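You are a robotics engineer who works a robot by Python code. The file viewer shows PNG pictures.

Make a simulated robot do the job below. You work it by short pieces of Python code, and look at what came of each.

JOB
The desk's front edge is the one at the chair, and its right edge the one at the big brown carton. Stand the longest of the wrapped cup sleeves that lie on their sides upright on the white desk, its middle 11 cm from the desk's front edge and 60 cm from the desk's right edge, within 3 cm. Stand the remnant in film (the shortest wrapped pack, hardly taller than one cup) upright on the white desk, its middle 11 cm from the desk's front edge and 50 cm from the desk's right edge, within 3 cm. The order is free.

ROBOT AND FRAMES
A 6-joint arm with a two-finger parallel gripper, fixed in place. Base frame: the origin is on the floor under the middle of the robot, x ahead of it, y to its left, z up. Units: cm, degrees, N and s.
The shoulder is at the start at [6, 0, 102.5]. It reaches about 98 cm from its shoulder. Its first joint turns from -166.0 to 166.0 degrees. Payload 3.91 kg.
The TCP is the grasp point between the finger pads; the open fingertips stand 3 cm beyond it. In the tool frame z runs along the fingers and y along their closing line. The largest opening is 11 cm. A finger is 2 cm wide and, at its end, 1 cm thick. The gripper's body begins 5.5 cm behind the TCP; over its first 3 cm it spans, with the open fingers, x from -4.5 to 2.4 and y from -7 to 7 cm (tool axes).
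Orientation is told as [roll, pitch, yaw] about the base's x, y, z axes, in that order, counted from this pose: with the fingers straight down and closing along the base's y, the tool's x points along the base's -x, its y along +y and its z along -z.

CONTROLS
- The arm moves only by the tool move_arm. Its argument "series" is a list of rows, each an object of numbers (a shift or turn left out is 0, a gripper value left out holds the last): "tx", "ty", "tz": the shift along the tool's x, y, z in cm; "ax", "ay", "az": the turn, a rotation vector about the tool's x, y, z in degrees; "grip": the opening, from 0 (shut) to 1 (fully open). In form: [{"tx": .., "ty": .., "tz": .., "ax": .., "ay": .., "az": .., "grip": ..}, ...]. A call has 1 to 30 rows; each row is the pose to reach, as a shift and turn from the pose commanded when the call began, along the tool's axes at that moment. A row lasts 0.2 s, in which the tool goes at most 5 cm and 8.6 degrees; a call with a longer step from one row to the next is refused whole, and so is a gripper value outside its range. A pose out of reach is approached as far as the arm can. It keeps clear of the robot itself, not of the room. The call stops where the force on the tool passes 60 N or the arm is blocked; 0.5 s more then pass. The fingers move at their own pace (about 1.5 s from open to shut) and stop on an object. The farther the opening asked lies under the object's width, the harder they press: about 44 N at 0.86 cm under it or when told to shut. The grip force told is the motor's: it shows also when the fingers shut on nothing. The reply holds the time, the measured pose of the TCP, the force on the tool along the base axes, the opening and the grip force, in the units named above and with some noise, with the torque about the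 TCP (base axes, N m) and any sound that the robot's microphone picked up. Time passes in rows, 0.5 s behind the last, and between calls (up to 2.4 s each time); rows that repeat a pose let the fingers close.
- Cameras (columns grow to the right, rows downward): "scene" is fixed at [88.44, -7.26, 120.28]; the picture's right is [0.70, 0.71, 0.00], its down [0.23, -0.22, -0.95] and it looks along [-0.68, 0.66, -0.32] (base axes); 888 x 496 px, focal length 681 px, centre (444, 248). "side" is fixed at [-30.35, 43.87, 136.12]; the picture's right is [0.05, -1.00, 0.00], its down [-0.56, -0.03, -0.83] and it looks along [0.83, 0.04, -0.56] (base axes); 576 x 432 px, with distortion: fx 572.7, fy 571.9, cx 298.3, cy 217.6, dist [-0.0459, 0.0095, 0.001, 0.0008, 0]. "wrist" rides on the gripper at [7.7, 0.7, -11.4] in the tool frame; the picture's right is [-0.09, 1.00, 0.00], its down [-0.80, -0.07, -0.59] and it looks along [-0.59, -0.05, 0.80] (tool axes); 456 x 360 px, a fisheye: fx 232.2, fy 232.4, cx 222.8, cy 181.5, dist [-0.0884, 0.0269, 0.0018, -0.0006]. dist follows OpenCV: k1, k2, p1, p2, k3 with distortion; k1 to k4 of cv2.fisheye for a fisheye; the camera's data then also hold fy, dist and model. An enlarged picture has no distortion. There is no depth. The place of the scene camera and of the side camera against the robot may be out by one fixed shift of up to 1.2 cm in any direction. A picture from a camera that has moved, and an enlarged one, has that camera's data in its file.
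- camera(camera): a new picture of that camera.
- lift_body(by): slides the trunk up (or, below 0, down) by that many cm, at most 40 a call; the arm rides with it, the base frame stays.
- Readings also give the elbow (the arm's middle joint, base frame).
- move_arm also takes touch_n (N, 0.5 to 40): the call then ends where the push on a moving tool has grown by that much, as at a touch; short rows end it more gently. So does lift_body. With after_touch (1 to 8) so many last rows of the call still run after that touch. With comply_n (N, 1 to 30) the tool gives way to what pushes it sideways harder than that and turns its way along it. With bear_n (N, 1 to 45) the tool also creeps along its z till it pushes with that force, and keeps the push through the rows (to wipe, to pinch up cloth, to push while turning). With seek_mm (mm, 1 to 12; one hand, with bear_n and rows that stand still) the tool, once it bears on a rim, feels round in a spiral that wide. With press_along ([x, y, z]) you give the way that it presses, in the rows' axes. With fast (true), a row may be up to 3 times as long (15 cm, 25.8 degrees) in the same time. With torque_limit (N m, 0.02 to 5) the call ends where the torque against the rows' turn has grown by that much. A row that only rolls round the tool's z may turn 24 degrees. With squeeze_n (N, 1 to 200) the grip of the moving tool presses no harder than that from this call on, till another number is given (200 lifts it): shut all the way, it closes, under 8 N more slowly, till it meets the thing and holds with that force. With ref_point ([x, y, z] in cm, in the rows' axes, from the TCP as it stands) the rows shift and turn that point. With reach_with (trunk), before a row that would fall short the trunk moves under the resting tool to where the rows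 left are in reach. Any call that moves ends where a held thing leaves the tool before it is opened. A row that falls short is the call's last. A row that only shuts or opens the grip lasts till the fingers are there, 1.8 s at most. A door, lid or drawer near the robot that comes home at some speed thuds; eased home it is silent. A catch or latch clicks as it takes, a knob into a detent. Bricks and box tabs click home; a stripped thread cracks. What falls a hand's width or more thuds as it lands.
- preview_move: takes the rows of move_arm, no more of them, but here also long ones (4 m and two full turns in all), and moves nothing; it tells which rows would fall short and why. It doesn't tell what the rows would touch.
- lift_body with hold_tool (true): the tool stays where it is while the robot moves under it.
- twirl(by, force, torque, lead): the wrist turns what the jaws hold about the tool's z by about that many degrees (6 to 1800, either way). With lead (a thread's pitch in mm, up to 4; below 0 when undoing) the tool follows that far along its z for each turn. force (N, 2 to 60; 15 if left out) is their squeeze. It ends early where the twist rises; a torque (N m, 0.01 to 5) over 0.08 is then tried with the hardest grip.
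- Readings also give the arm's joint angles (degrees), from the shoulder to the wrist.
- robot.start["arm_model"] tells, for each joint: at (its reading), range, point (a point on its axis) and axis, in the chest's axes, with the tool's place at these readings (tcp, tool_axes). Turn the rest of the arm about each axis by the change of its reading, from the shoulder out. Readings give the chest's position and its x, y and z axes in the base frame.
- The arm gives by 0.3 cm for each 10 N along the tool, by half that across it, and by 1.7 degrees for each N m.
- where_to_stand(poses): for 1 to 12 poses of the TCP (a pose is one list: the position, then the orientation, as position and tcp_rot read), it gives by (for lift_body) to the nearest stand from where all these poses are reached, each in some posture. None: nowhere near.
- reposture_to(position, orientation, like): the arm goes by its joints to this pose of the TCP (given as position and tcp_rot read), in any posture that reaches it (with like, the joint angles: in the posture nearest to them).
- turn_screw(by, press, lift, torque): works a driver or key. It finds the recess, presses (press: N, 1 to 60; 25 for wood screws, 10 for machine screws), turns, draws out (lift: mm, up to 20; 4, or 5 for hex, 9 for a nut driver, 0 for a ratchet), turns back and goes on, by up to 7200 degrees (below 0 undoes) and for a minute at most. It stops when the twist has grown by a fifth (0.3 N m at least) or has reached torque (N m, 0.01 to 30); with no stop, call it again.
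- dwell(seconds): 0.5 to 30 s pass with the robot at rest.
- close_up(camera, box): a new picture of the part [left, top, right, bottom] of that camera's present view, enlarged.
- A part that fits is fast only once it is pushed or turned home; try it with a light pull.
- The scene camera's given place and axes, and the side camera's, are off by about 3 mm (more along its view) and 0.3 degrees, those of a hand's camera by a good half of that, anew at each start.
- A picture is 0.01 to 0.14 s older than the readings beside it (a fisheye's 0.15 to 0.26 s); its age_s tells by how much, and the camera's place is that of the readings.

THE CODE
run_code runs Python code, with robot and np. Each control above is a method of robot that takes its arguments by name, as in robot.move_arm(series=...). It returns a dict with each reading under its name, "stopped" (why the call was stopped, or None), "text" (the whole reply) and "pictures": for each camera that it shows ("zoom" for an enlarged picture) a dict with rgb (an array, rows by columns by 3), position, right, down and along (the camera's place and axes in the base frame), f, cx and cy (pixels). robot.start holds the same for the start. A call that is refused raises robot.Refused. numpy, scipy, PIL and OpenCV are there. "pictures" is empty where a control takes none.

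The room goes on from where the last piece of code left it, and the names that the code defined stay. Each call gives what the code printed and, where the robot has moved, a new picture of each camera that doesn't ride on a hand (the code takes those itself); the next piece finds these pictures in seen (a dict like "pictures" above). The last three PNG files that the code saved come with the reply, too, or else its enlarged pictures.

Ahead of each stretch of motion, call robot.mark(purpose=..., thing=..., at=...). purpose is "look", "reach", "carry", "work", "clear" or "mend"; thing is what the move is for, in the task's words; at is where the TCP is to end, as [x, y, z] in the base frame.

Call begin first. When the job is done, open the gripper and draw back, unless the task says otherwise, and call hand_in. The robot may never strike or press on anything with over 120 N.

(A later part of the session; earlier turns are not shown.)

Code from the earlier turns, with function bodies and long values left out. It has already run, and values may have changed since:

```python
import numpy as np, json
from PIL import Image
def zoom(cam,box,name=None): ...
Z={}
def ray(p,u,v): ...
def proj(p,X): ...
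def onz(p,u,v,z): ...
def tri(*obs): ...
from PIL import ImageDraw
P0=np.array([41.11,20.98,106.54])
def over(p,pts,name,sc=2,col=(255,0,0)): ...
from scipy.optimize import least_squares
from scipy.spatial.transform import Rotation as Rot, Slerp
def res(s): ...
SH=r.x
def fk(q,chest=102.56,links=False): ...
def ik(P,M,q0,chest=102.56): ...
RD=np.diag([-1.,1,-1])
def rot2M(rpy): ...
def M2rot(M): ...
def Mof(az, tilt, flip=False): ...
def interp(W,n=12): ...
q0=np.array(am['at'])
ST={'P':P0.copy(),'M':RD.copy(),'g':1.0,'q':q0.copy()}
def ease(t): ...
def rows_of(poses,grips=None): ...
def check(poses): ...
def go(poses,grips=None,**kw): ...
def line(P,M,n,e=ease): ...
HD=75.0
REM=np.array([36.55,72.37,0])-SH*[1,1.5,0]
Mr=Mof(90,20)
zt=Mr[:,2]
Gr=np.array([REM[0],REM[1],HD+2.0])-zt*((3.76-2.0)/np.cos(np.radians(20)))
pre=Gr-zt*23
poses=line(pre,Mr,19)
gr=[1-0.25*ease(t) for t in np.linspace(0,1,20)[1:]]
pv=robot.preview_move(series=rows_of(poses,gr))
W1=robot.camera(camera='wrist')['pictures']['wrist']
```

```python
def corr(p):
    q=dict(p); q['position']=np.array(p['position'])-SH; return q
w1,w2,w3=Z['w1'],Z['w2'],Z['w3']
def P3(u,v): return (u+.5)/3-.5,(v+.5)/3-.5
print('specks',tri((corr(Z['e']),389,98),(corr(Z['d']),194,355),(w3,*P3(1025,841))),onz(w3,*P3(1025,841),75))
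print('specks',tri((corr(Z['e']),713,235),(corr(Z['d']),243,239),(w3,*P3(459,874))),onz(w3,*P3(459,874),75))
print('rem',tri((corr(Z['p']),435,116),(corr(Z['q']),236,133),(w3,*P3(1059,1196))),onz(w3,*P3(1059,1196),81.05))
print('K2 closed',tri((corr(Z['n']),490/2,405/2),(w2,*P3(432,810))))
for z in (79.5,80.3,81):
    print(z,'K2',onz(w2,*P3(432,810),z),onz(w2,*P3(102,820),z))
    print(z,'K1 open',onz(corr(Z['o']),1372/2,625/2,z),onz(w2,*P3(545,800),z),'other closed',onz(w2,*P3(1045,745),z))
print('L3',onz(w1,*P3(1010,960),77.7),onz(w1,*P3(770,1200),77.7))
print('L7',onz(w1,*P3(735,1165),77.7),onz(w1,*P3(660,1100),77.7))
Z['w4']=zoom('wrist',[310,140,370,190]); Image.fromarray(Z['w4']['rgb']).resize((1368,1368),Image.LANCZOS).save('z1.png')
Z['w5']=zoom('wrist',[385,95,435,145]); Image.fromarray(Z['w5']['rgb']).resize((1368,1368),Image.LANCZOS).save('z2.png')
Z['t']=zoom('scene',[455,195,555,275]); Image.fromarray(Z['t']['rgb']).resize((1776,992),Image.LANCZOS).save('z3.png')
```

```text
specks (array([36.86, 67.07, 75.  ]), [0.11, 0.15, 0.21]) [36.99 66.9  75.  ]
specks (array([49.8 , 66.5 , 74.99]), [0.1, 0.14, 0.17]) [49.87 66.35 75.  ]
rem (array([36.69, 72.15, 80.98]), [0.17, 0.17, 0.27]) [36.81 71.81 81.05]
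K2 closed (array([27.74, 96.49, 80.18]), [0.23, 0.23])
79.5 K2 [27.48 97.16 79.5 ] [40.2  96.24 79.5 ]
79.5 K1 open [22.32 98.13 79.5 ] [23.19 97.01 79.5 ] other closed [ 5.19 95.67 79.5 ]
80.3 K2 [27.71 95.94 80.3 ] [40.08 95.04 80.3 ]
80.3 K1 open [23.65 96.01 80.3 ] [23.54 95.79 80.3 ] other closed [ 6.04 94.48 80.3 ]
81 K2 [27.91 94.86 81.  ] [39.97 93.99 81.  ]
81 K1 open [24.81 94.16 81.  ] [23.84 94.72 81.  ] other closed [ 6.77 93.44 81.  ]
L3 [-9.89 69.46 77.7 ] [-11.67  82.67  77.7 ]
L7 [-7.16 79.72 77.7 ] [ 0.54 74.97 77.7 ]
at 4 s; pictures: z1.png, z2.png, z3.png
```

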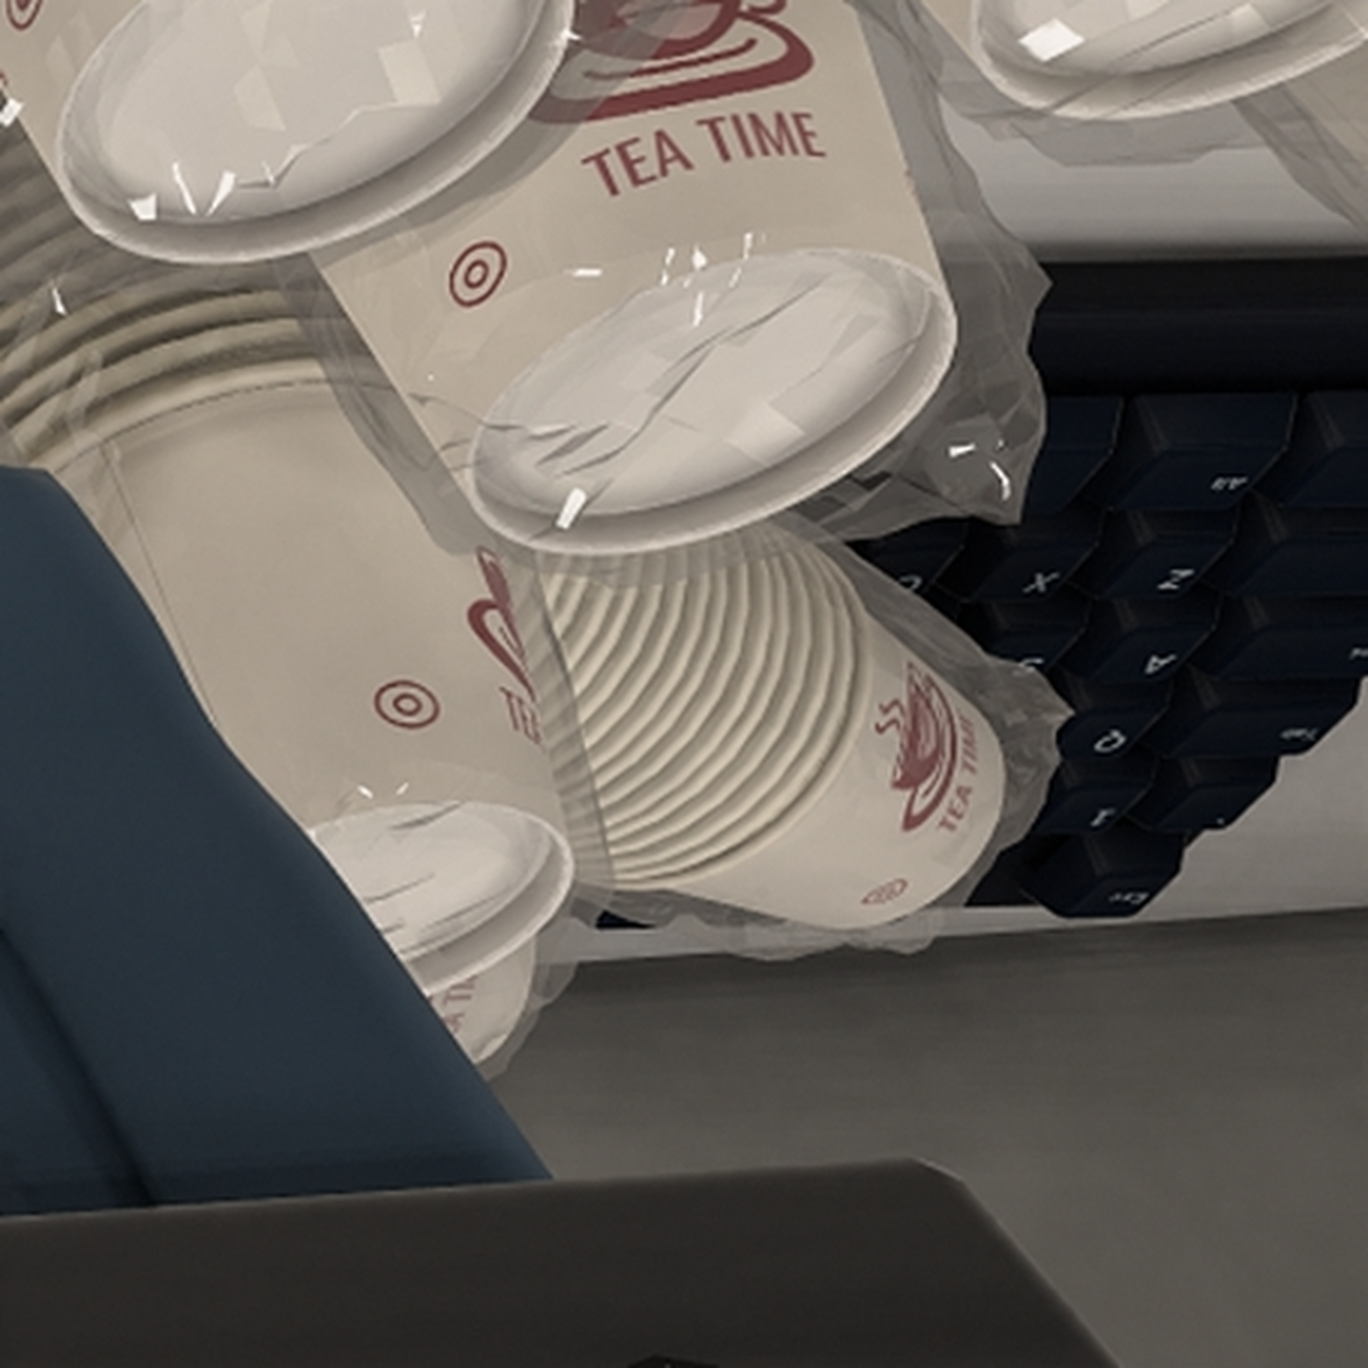

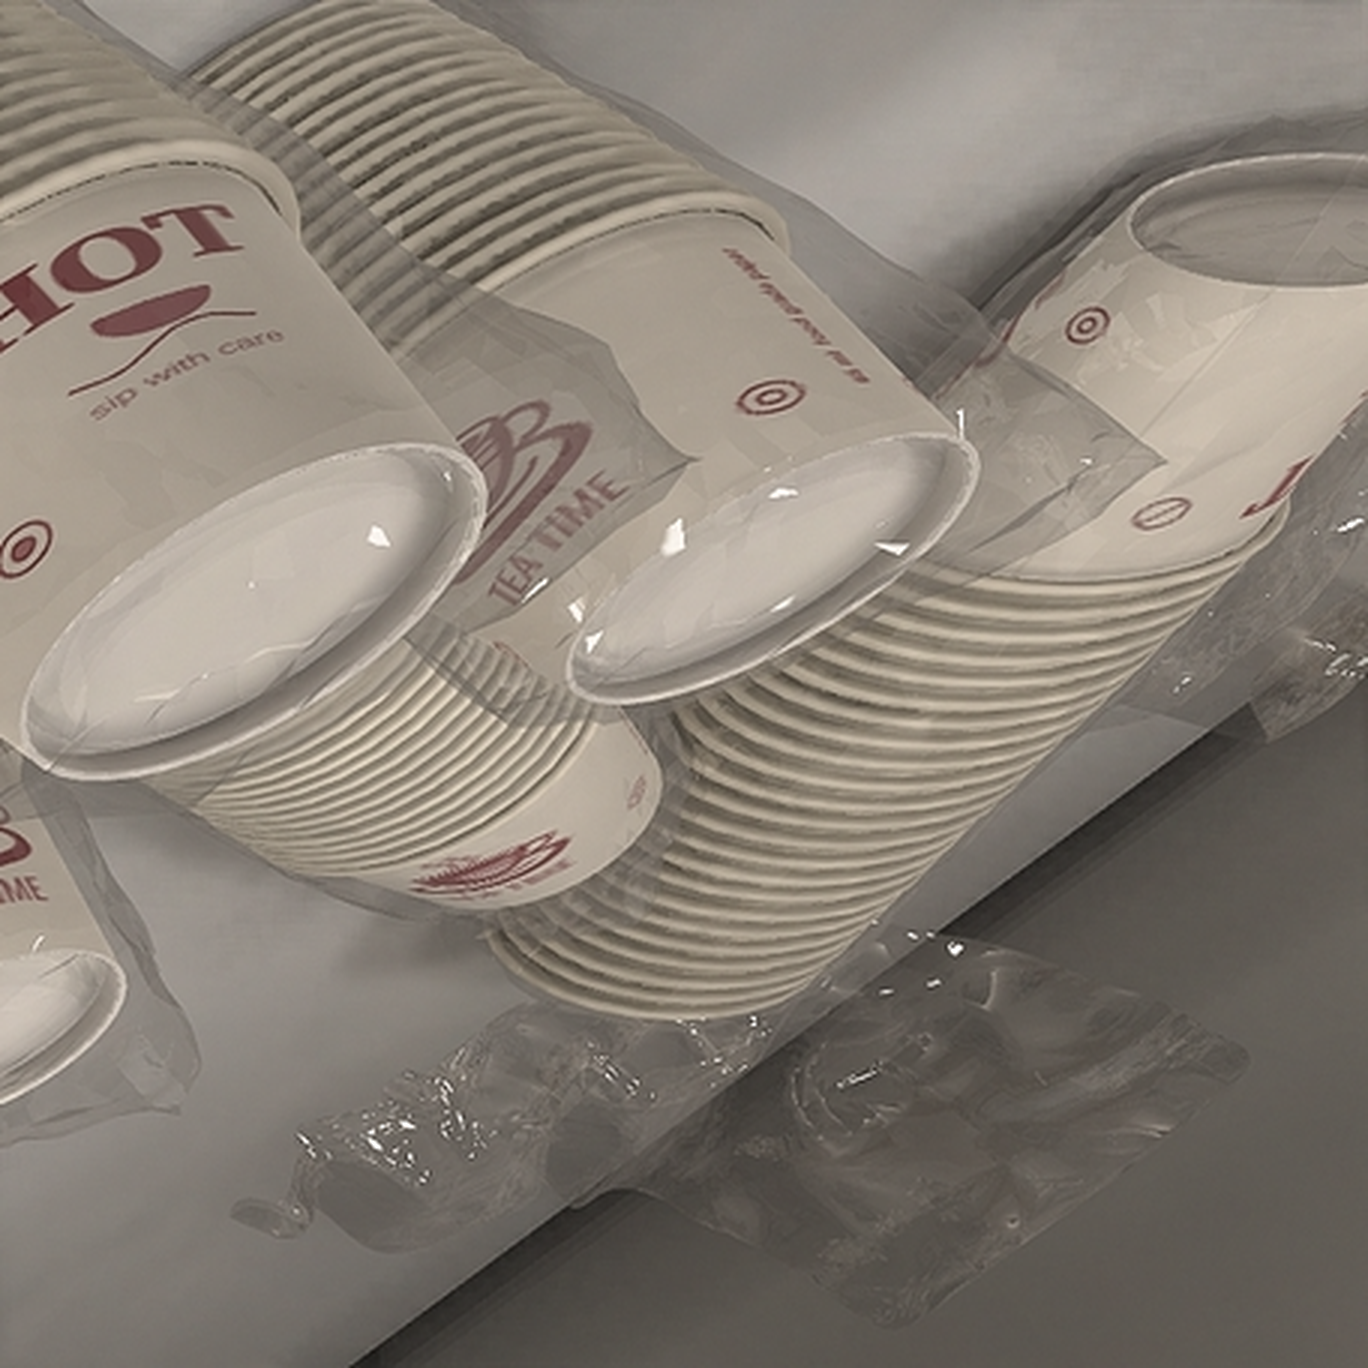

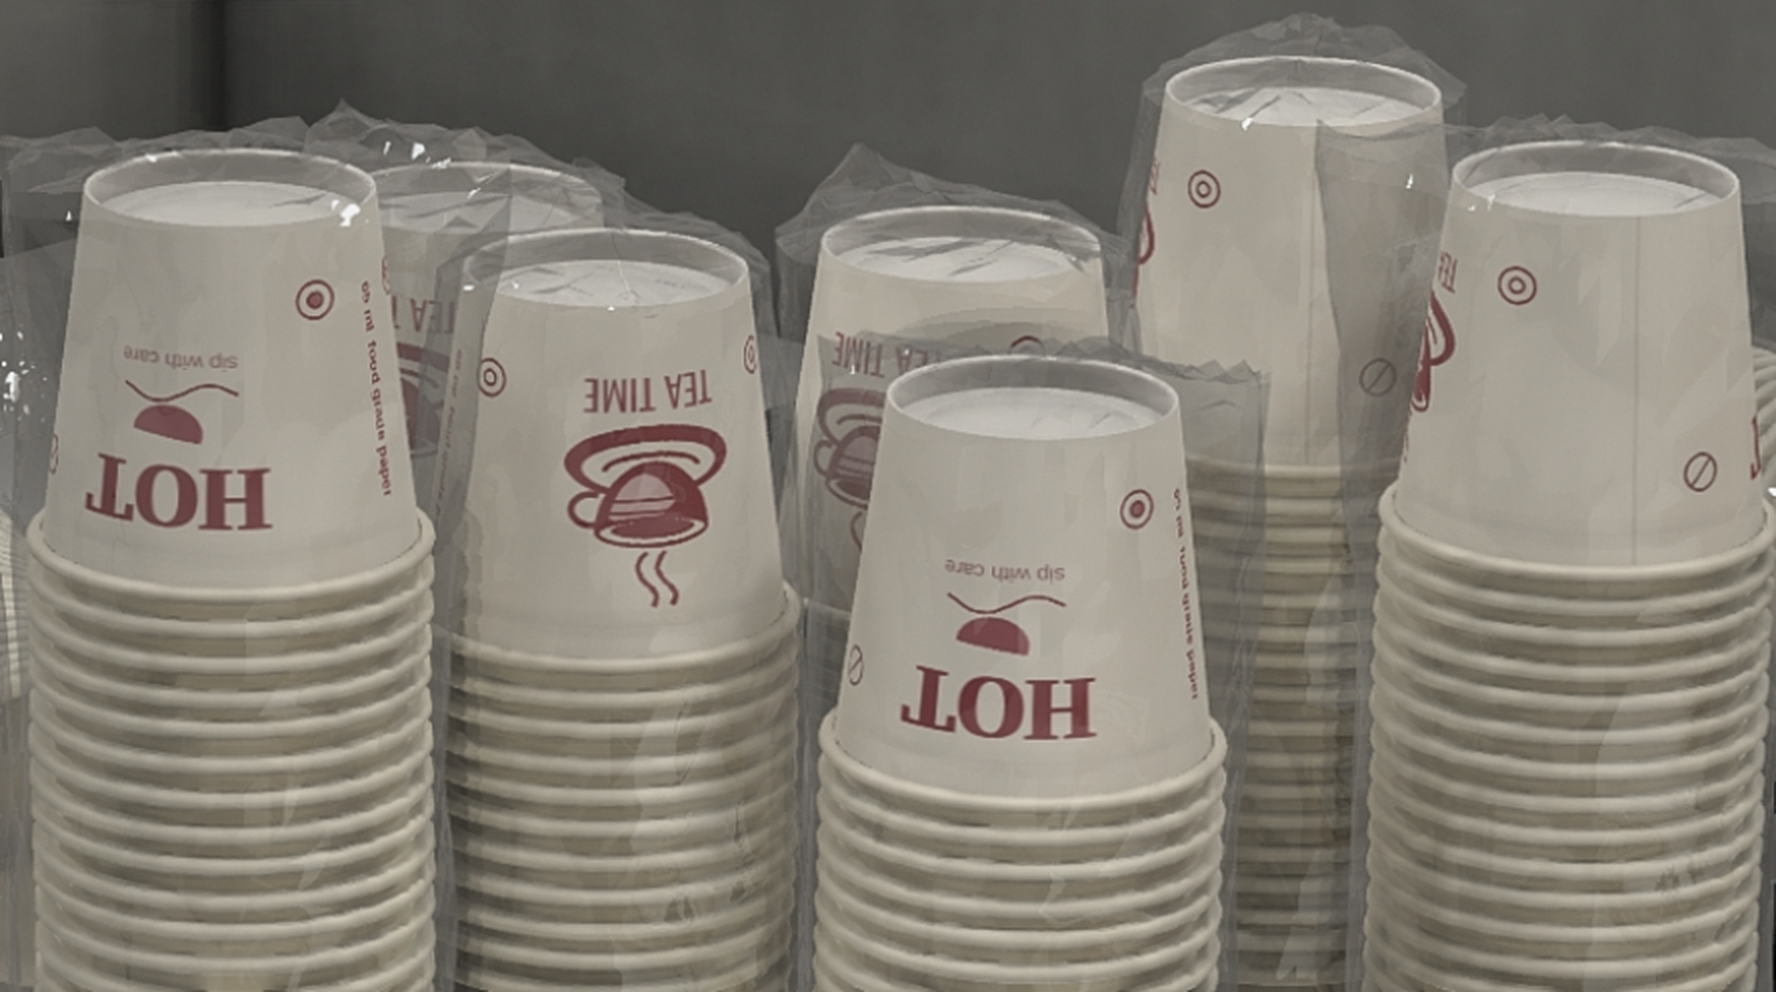

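```python
def circ(c,a,r,n=40):
    a=np.array(a,float);a/=np.linalg.norm(a);e1=np.cross(a,[0.01,0,1]);e1/=np.linalg.norm(e1);e2=np.cross(a,e1)
    t=np.linspace(0,2*np.pi,n);return np.array(c)+r*(np.outer(np.cos(t),e1)+np.outer(np.sin(t),e2))
def draw(p,curves,name,sc=3):
    im=Image.fromarray(p['rgb']); im=im.resize((im.width*sc,im.height*sc),Image.LANCZOS); d=ImageDraw.Draw(im)
    for c,col in curves: d.line([tuple((x+.5)*sc) for x in proj(p,c)],fill=col,width=2)
    im.save(name)
w4,w5=Z['w4'],Z['w5']
def fitsl(p,rim,end,z,x0):
    def f(x):
        a=np.array([np.cos(x[2]),np.sin(x[2]),0]);c=np.array([x[0],x[1],z])
        A=proj(p,circ(c+a*4.55,a,2.6,600));B=proj(p,circ(c,a,1.85,600))
        return [np.linalg.norm(A-P3(*u),axis=1).min() for u in rim]+[np.linalg.norm(B-P3(*u),axis=1).min() for u in end]
    r=least_squares(f,x0,diff_step=1e-3);x=r.x;print(x,np.degrees(x[2]),r.fun);return np.array([x[0],x[1],z]),np.array([np.cos(x[2]),np.sin(x[2]),0])
c0,a0=fitsl(w4,[(868,650),(850,740),(780,832),(690,885)],[(975,700),(1003,790),(960,875),(880,926)],80.1,[6,94.5,-0.6])
c7,a7=fitsl(w5,[(595,730),(550,790),(470,845),(380,880)],[(640,730),(662,790),(600,865),(500,907)],77.65,[-7,79.7,-0.55])
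cur=[]
for c,a in ((c0,a0),(c7,a7)):
    cur+=[(circ(c,a,1.85),'lime'),(circ(c+a*4.55,a,2.6),'lime'),(circ(c+a*13,a,2.6),'yellow'),(circ(c+a*17,a,2.6),'red')]
    print(c+a*17)
draw(corr(Z['c']),cur,'z1.png',2);draw(corr(Z['m']),cur,'z2.png',2)
Z['w6']=zoom('wrist',[290,70,440,190]);draw(Z['w6'],cur,'z3.png',3)
```

```text
[ 6.84 94.53 -0.62] -35.541172782016105 [0.32 0.25 0.26 1.17 0.58 0.6  0.58 0.52]
[-7.61 80.05 -0.48] -27.409184594910858 [0.98 1.07 0.58 1.64 1.18 1.56 2.04 0.62]
[20.67 84.64 80.1 ]
[ 7.48 72.23 77.65]
at 4 s; pictures: z1.png, z2.png, z3.png
```

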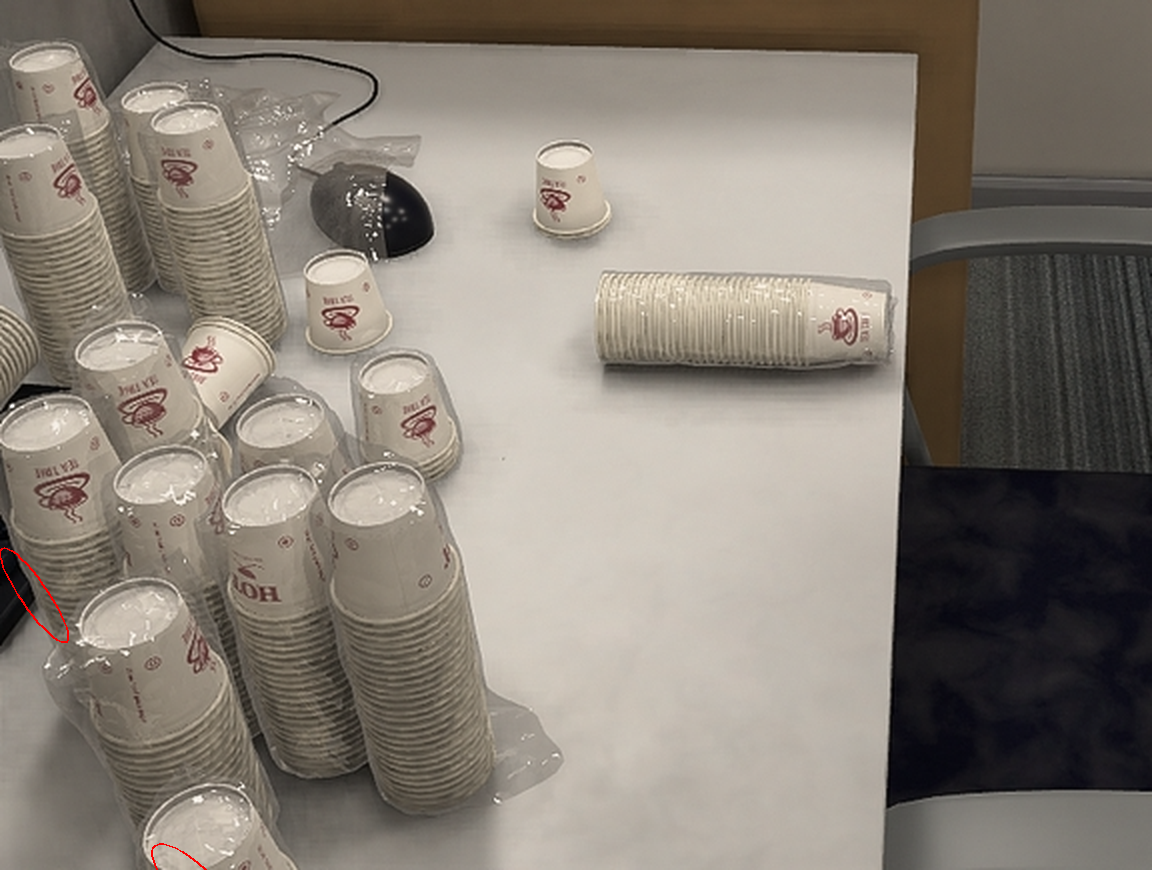

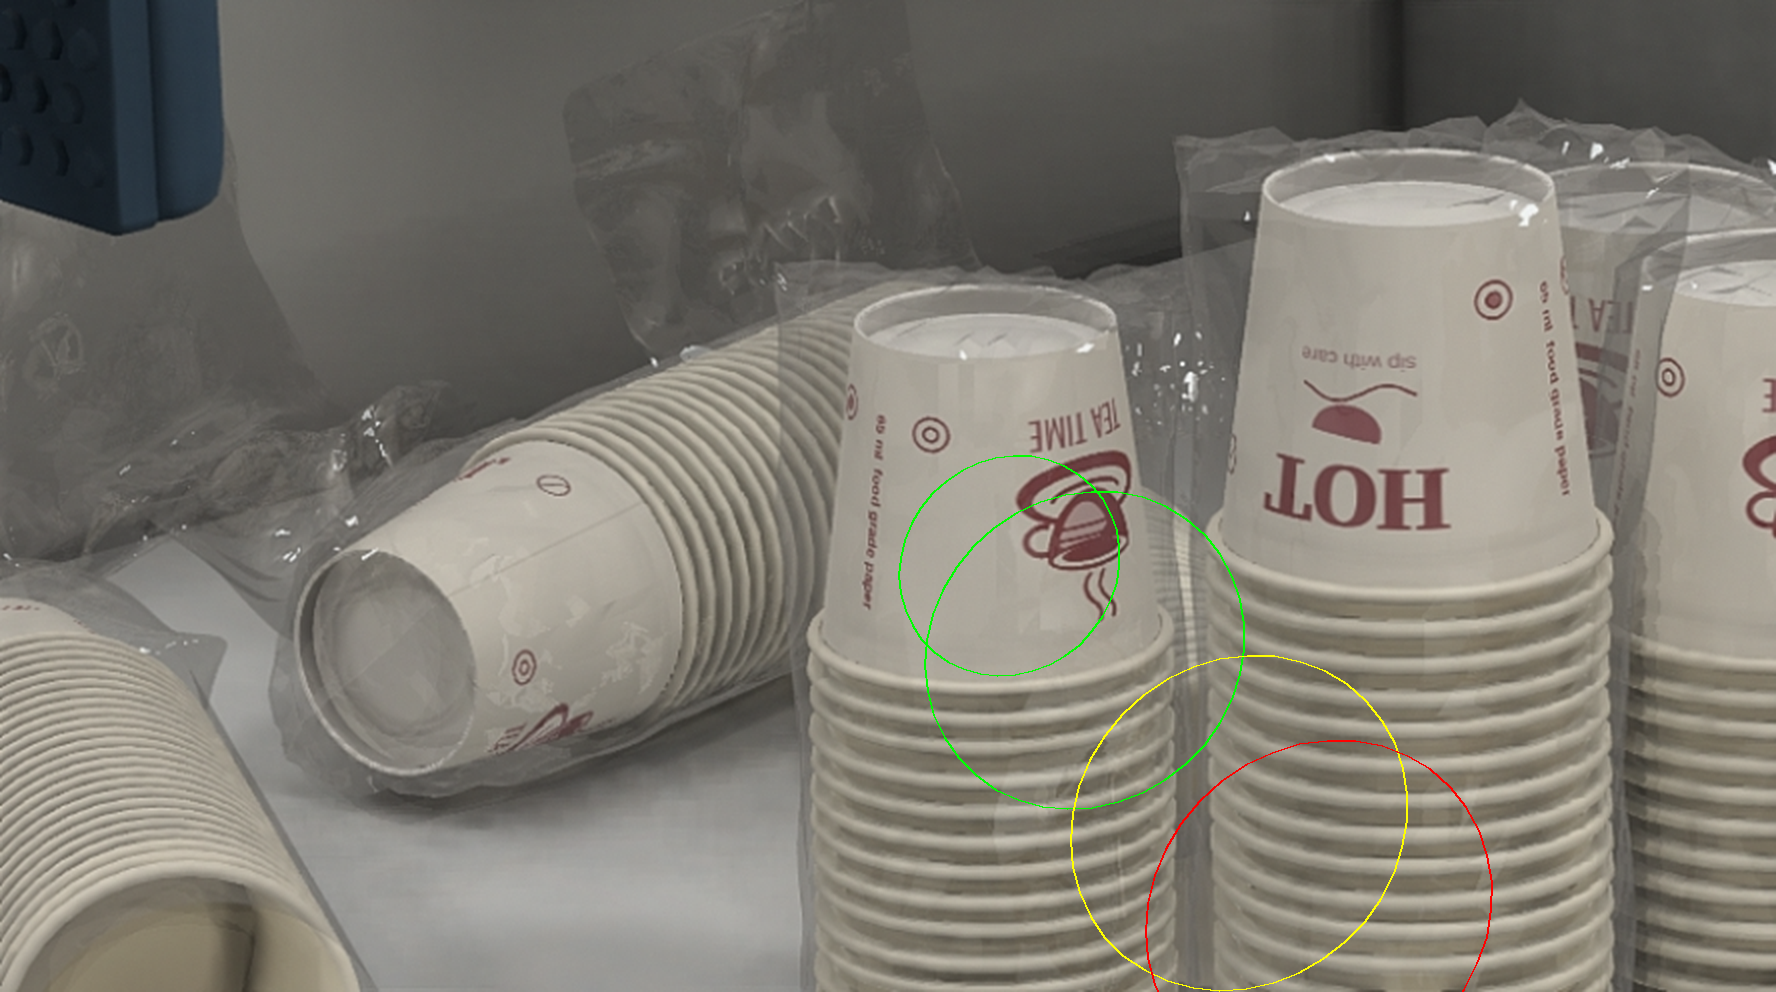

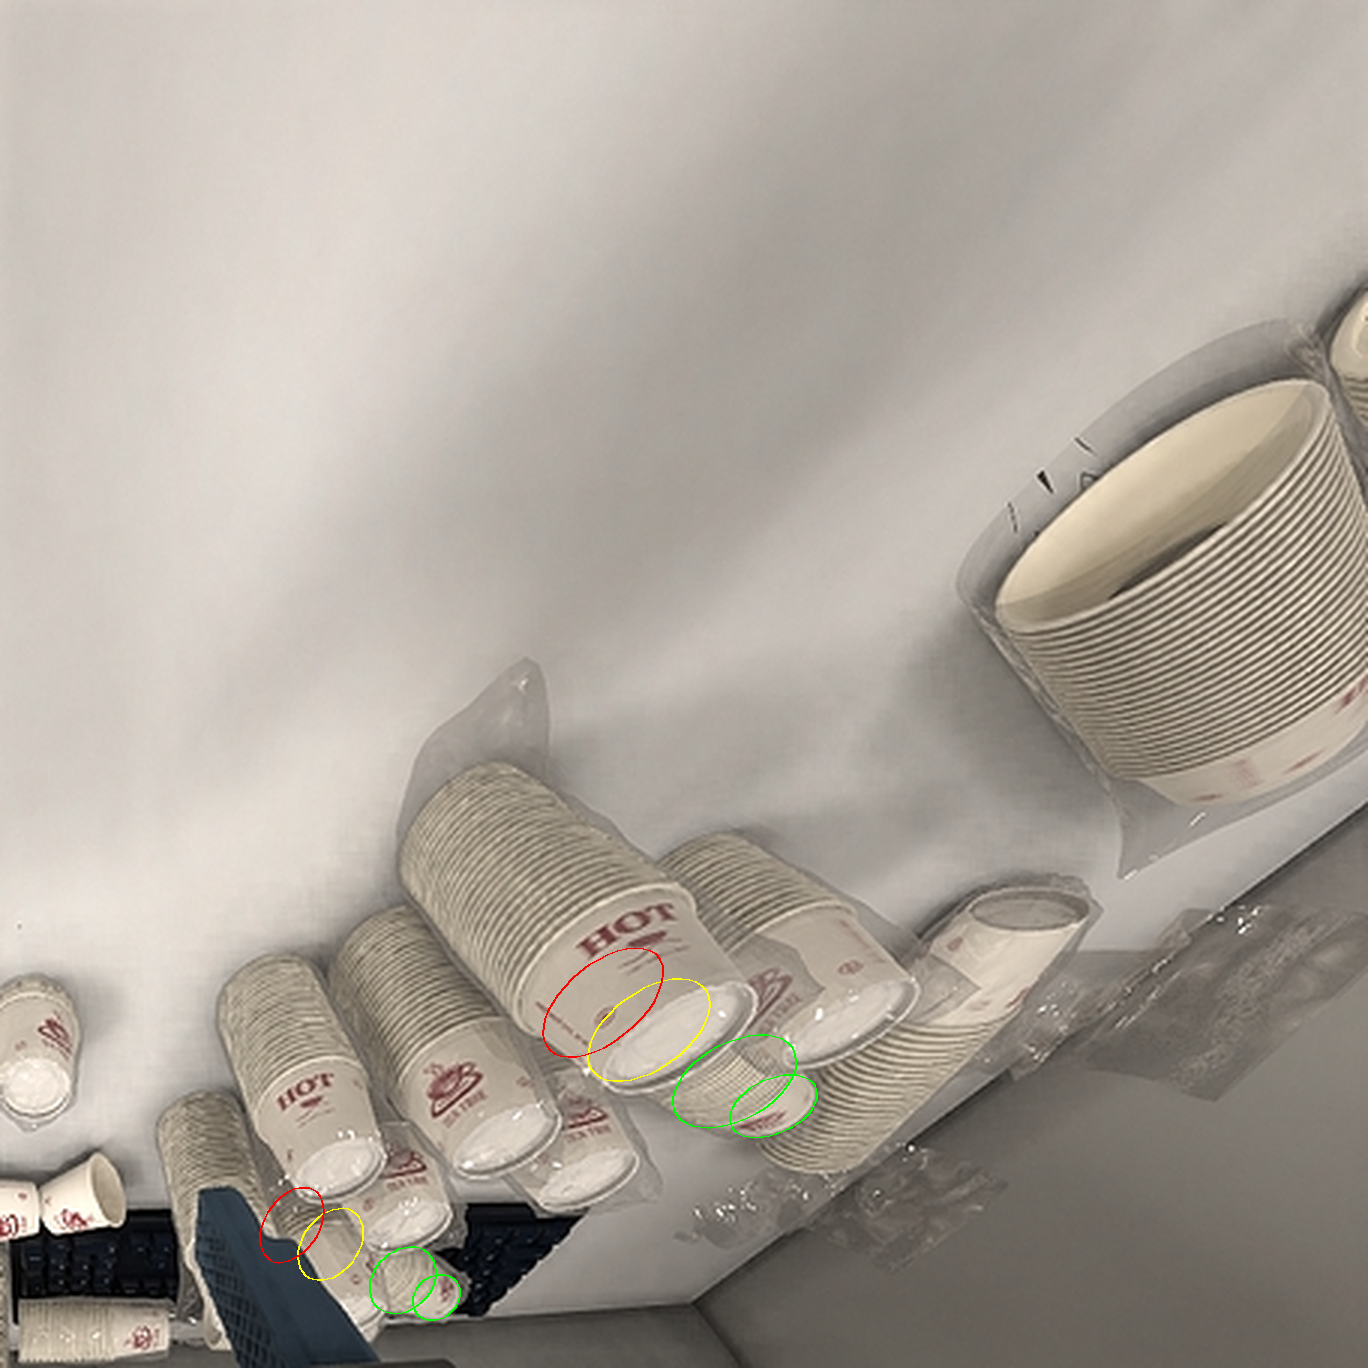

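```python
REM=np.array([36.72,72.08,0])
Gr=np.array([REM[0],REM[1],HD+2.0])-zt*((3.76-2.0)/np.cos(np.radians(20)))
poses=line(Gr,Mr,11);check(poses)
robot.mark(purpose='reach',thing='remnant in film',at=[round(float(v),1) for v in Gr])
r=go(poses)
W2=robot.camera(camera='wrist')['pictures']['wrist']
Image.fromarray(W2['rgb']).resize((912,720),Image.LANCZOS).save('w.png')
a=zoom('scene',[520,240,660,350],'z1.png');b=zoom('side',[80,210,200,310],'z2.png')
```

```text
max step cm 3.13 deg 0.0
q min [-64.5   40.4    0.    56.13  12.2   39.85 -35.17] max [-61.69  66.59   0.    72.41  13.39  50.2  -34.42] dq [0.39 3.61 0.   2.75 0.22 1.74 0.21]
time_s: 7.1
position: [36.74, 71.53, 78.74]
tcp_rot: [0.0, -20.0, 89.9]
force: [-0.6, -0.4, -0.4]
torque: [-0.03, -0.02, -0.03]
finger_gap: 8.27
grip_force: 0.1
joint angles: [-64.5, 66.7, 0.0, 55.9, 13.2, 39.9, -34.3]
elbow: [22.45, 34.56, 115.17]
joints allow a turn about the tool's z of: [200.0, -130.0]
trunk travel left (down, up): [-45.0, 16.0]
chest position: [0.04, 0.01, 102.57]
chest axes: [[1.0, 0.0, 0.0], [0.0, 1.0, -0.0001], [0.0, 0.0001, 1.0]]
at 7 s; pictures: scene, side, w.png, z1.png, z2.png
```

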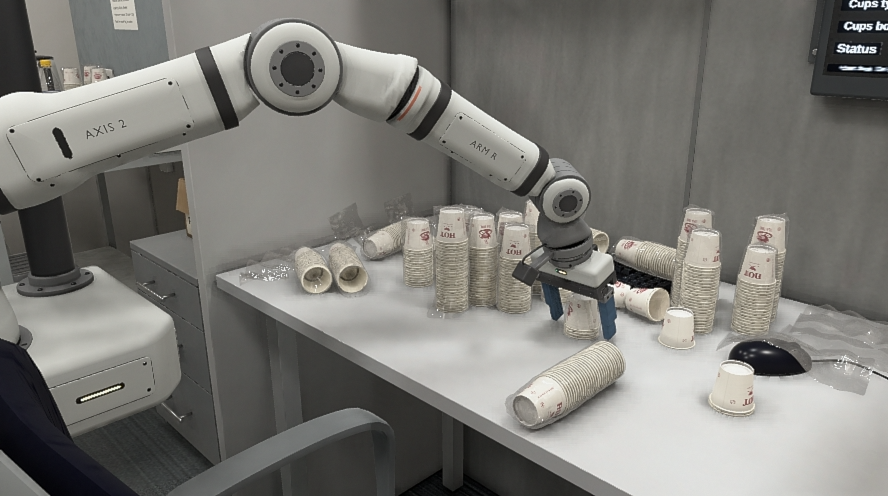

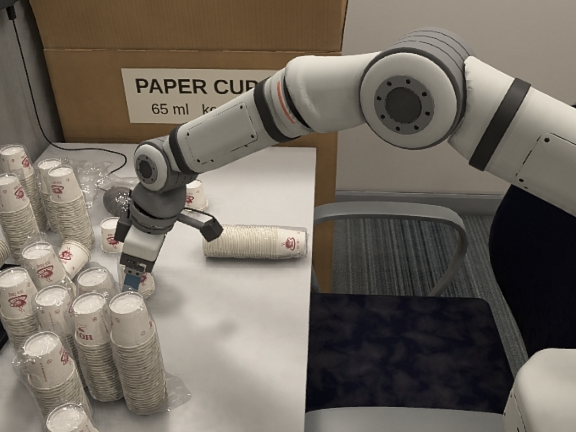

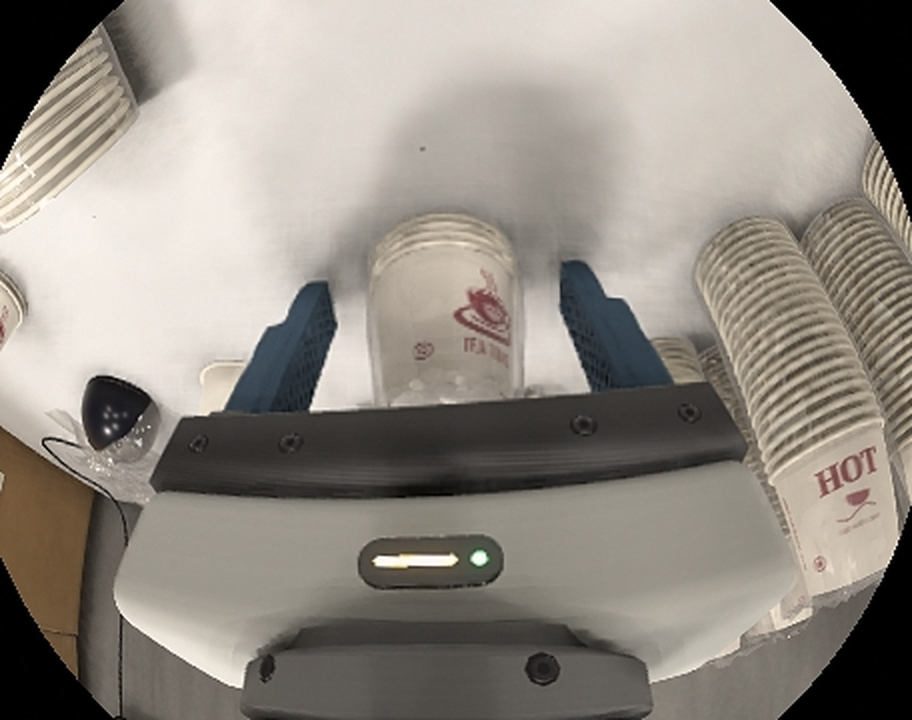

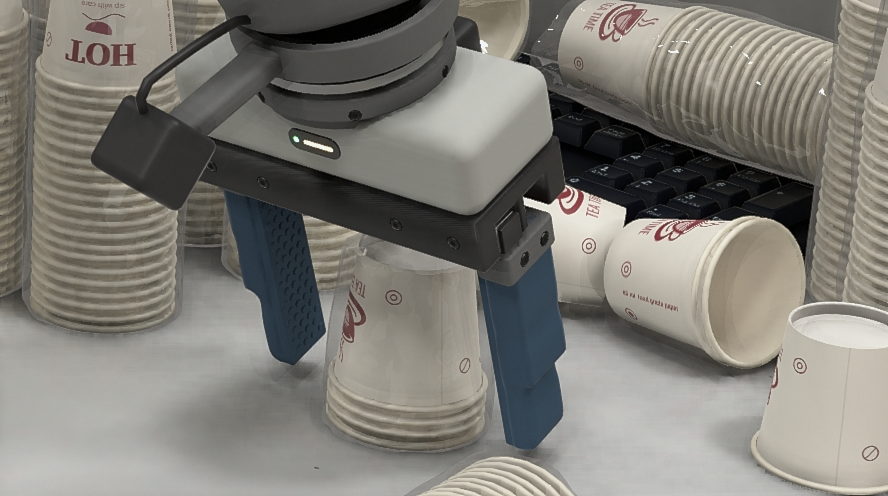

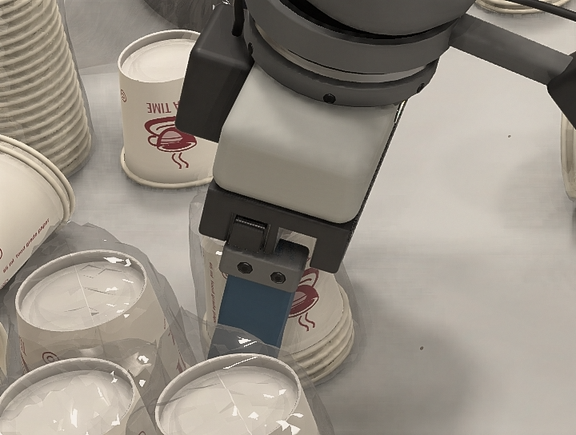

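```python
r=go([(ST['P'],ST['M'])],[0.0],squeeze_n=6)
W3=robot.camera(camera='wrist')['pictures']['wrist']
Image.fromarray(W3['rgb']).resize((912,720),Image.LANCZOS).save('w.png')
a=zoom('scene',[520,240,660,350],'z1.png')
```

```text
time_s: 10.2
position: [36.77, 71.56, 78.78]
tcp_rot: [0.0, -20.0, 89.9]
force: [-0.9, 0.5, 1.0]
mean force: [0.14, 0.11, 0.05]
torque: [0.02, -0.01, 0.02]
finger_gap: 5.2
grip_force: 5.4
joint angles: [-64.5, 66.8, 0.0, 55.7, 13.2, 40.1, -34.2]
elbow: [22.45, 34.56, 115.17]
joints allow a turn about the tool's z of: [200.0, -130.0]
trunk travel left (down, up): [-45.0, 16.0]
chest position: [0.04, 0.01, 102.57]
chest axes: [[1.0, 0.0, 0.0], [0.0, 1.0, -0.0001], [0.0, 0.0001, 1.0]]
at 10 s; pictures: scene, side, w.png, z1.png
```

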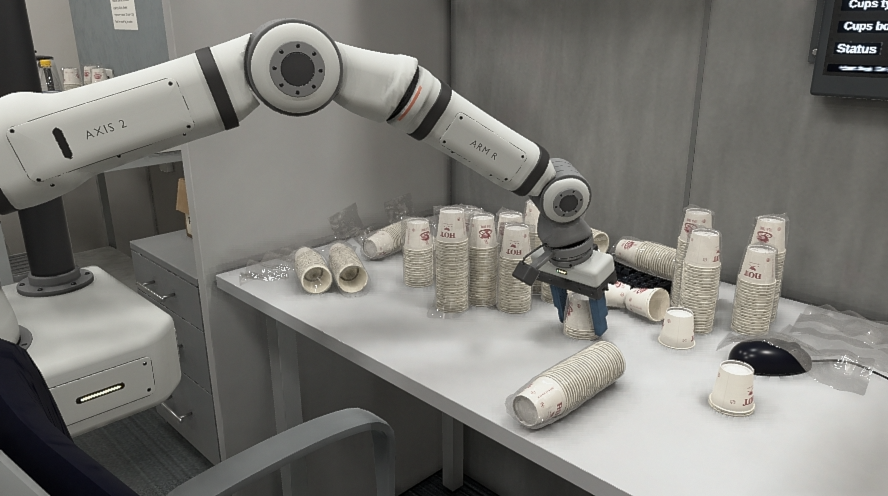

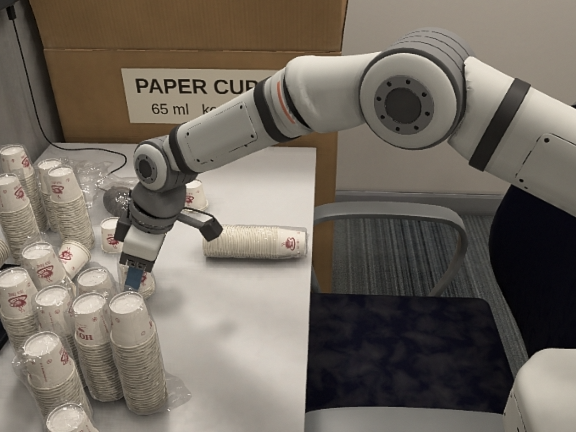

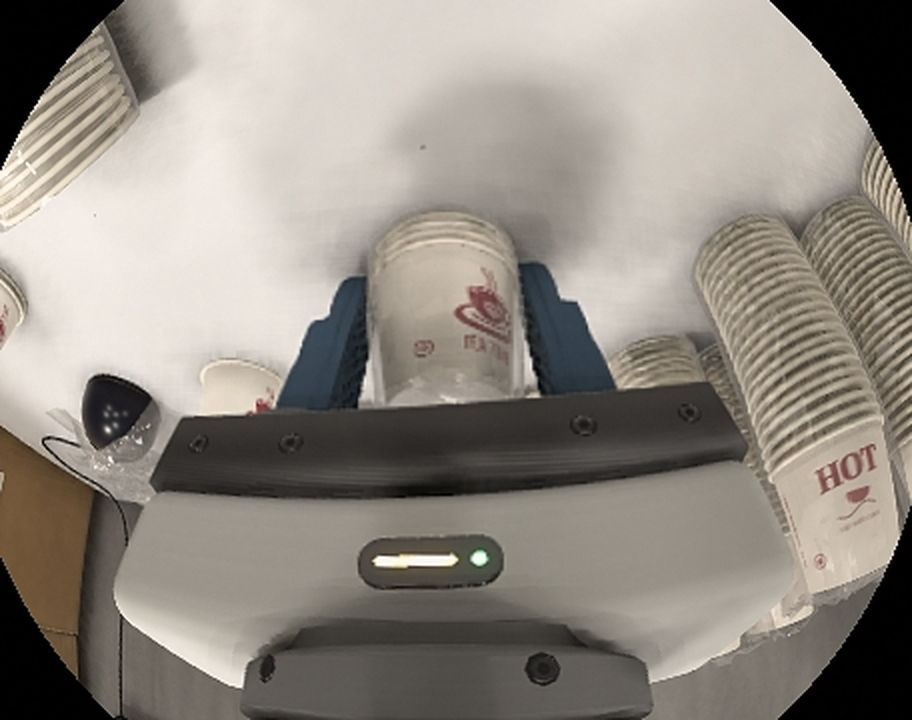

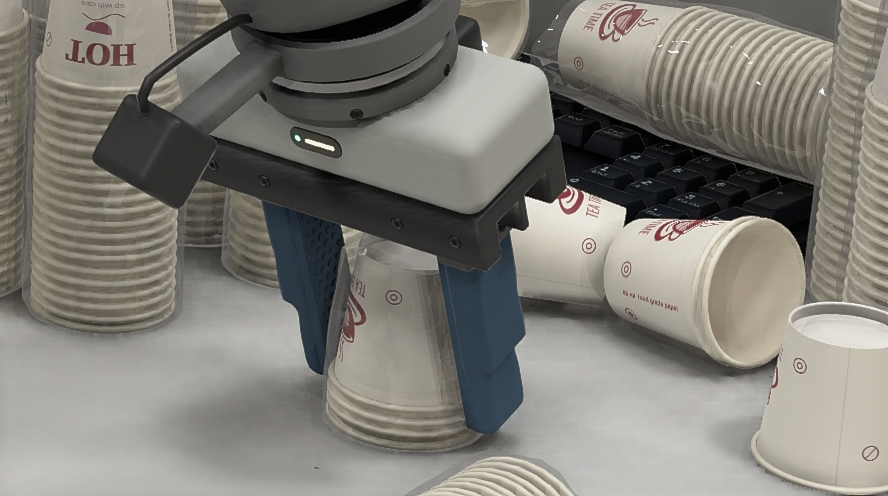

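```python
print('corner',onz(corr(Z['g']),413,135,75),onz(corr(Z['g']),0,125,75),onz(corr(Z['d']),528,400,75),onz(corr(Z['e']),0,365,75),onz(corr(Z['e']),247,495,75))
XR,YF=86.3,44.9
TR=np.array([XR-50,YF+11,0]); TS=np.array([XR-60,YF+11,0])
Pr=Gr+(TR-REM)+[0,-0.05,-0.03]
def bez(C,t):
    C=[np.array(c,float) for c in C]
    while len(C)>1: C=[a*(1-t)+b*t for a,b in zip(C[:-1],C[1:])]
    return C[0]
C=[ST['P'],ST['P']+[0,0,5],Pr+[0,0,5],Pr]
poses=[(bez(C,ease(t)),Mr) for t in np.linspace(0,1,15)[1:]];check(poses)
robot.mark(purpose='carry',thing='remnant in film',at=[round(float(v),1) for v in Pr])
r=go(poses)
W4=robot.camera(camera='wrist')['pictures']['wrist']
Image.fromarray(W4['rgb']).resize((912,720),Image.LANCZOS).save('w.png')
a=zoom('scene',[430,290,630,440],'z1.png');b=zoom('side',[190,210,330,320],'z2.png')
```

```text
corner [86.51 45.28 75.  ] [86.6  65.04 75.  ] [33.53 45.01 75.  ] [39.13 44.97 75.  ] [48.3  45.02 75.  ]
max step cm 2.56 deg 0.0
q min [-64.5   47.46   0.    55.7   13.2   20.84 -59.69] max [-57.84  66.8    0.    96.17  30.79  40.12 -34.2 ] dq [1.07 3.27 0.   6.3  2.64 2.83 3.79]
time_s: 13.5
position: [36.26, 55.24, 78.8]
tcp_rot: [0.0, -20.0, 89.9]
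force: [0.6, 0.2, 0.3]
torque: [-0.03, 0.04, 0.02]
finger_gap: 5.2
grip_force: 5.3
joint angles: [-57.8, 48.6, 0.0, 96.1, 30.7, 20.9, -59.5]
elbow: [23.26, 27.52, 126.11]
joints allow a turn about the tool's z of: [230.0, -110.0]
trunk travel left (down, up): [-45.0, 16.0]
chest position: [0.03, 0.01, 102.57]
chest axes: [[1.0, 0.0, 0.0], [0.0, 1.0, 0.0], [0.0, 0.0, 1.0]]
at 13 s; pictures: scene, side, w.png, z1.png, z2.png
```

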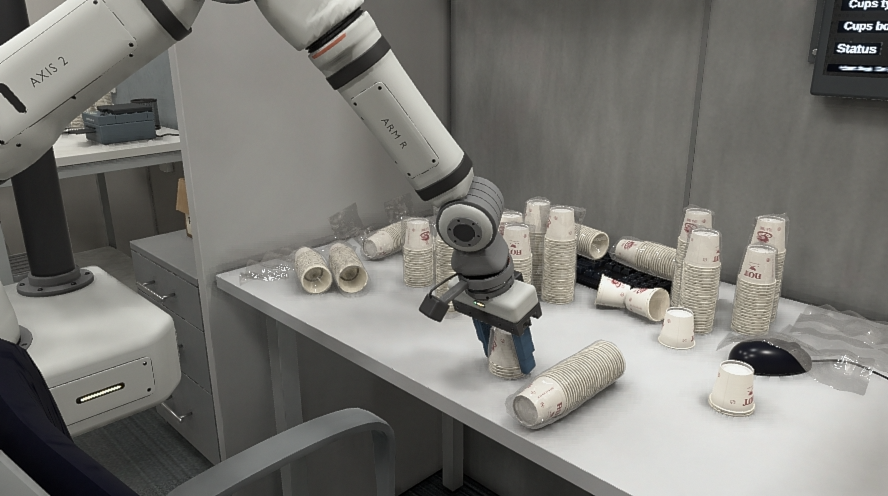

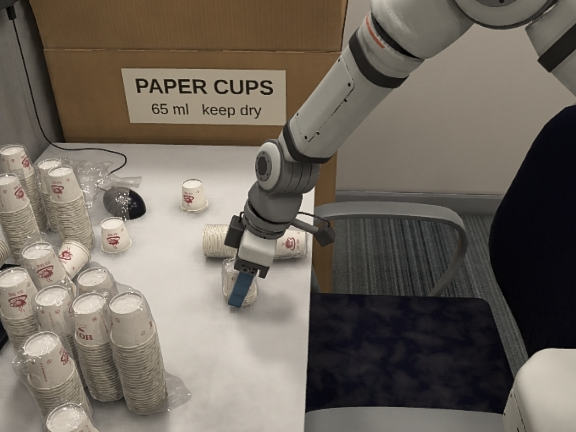

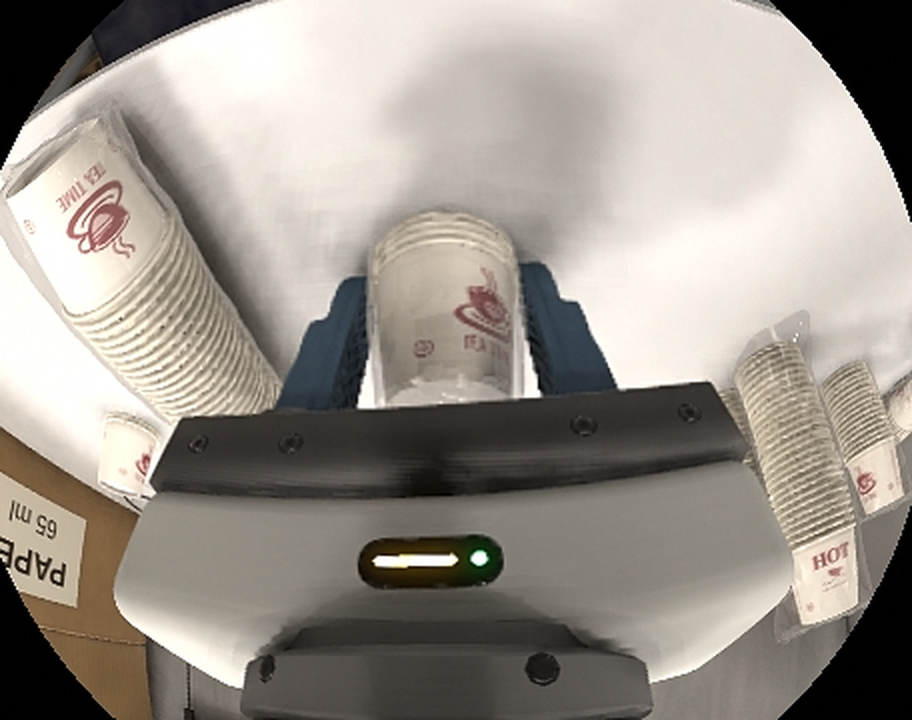

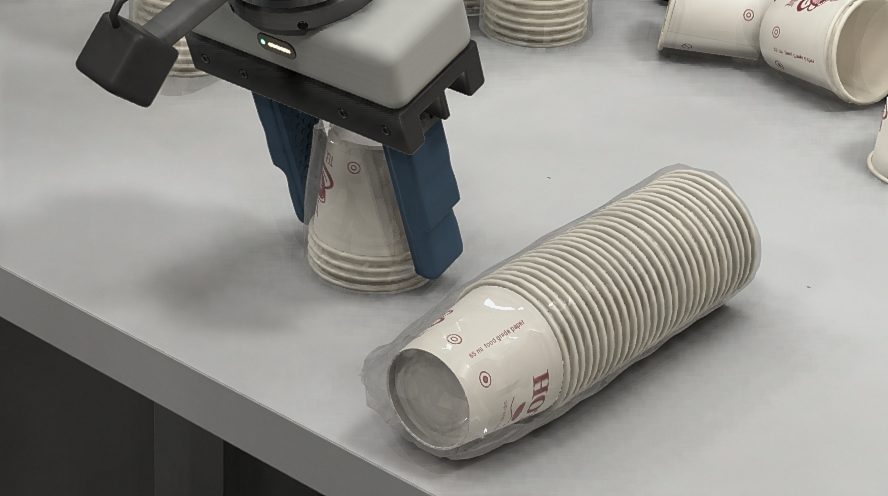

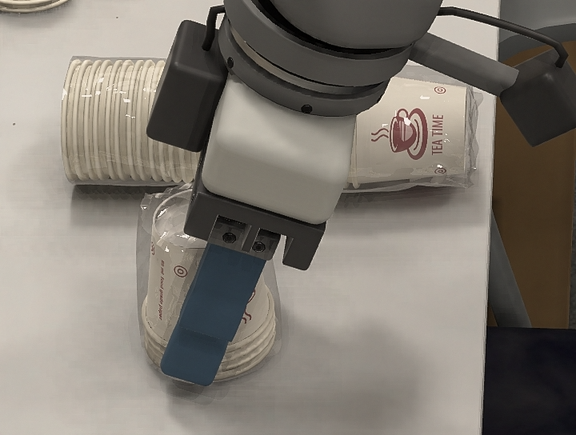

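```python
def P2(u,v): return (u+.5)/2-.5,(v+.5)/2-.5
sil=[(w3,P3(32,15)),(w3,P3(160,295)),(w3,P3(355,745)),(w3,P3(423,15)),(w3,P3(513,320)),(w3,P3(628,710)),
     (corr(Z['k']),P2(148,302)),(corr(Z['k']),P2(450,311)),(corr(Z['k']),P2(780,318)),(corr(Z['k']),P2(132,576)),(corr(Z['k']),P2(440,583)),(corr(Z['k']),P2(773,592)),
     (corr(Z['e']),(296,229)),(corr(Z['e']),(545,91)),(corr(Z['e']),(385,395)),(corr(Z['e']),(630,232))]
def f(x):
    c=np.array([x[0],55,x[1]]);a=np.array([x[2],1,x[3]]);a/=np.linalg.norm(a);o=[]
    for p,uv in sil:
        O,d=ray(p,*uv);n=np.cross(d,a);n/=np.linalg.norm(n);o.append(abs((O-c)@n)-x[4])
    return o
r=least_squares(f,[46.4,77.6,0,0,2.6]);print(np.round(r.x,3),r.fun)
print('open end',onz(w3,*P3(492,735),77.6),onz(corr(Z['k']),*P2(134,440),77.6),'closed',onz(corr(Z['k']),*P2(1018,462),77.6))
SLx=r.x
```

```text
[46.83 77.53 -0.    0.    2.57] [ 0.05  0.02  0.11 -0.08 -0.1  -0.12 -0.05 -0.05 -0.    0.15  0.1   0.07
  0.06  0.02 -0.03 -0.15]
open end [47.03 62.92 77.6 ] [46.55 63.2  77.6 ] closed [46.67 46.32 77.6 ]
at 13 s; pictures: none, as the robot has not moved
```

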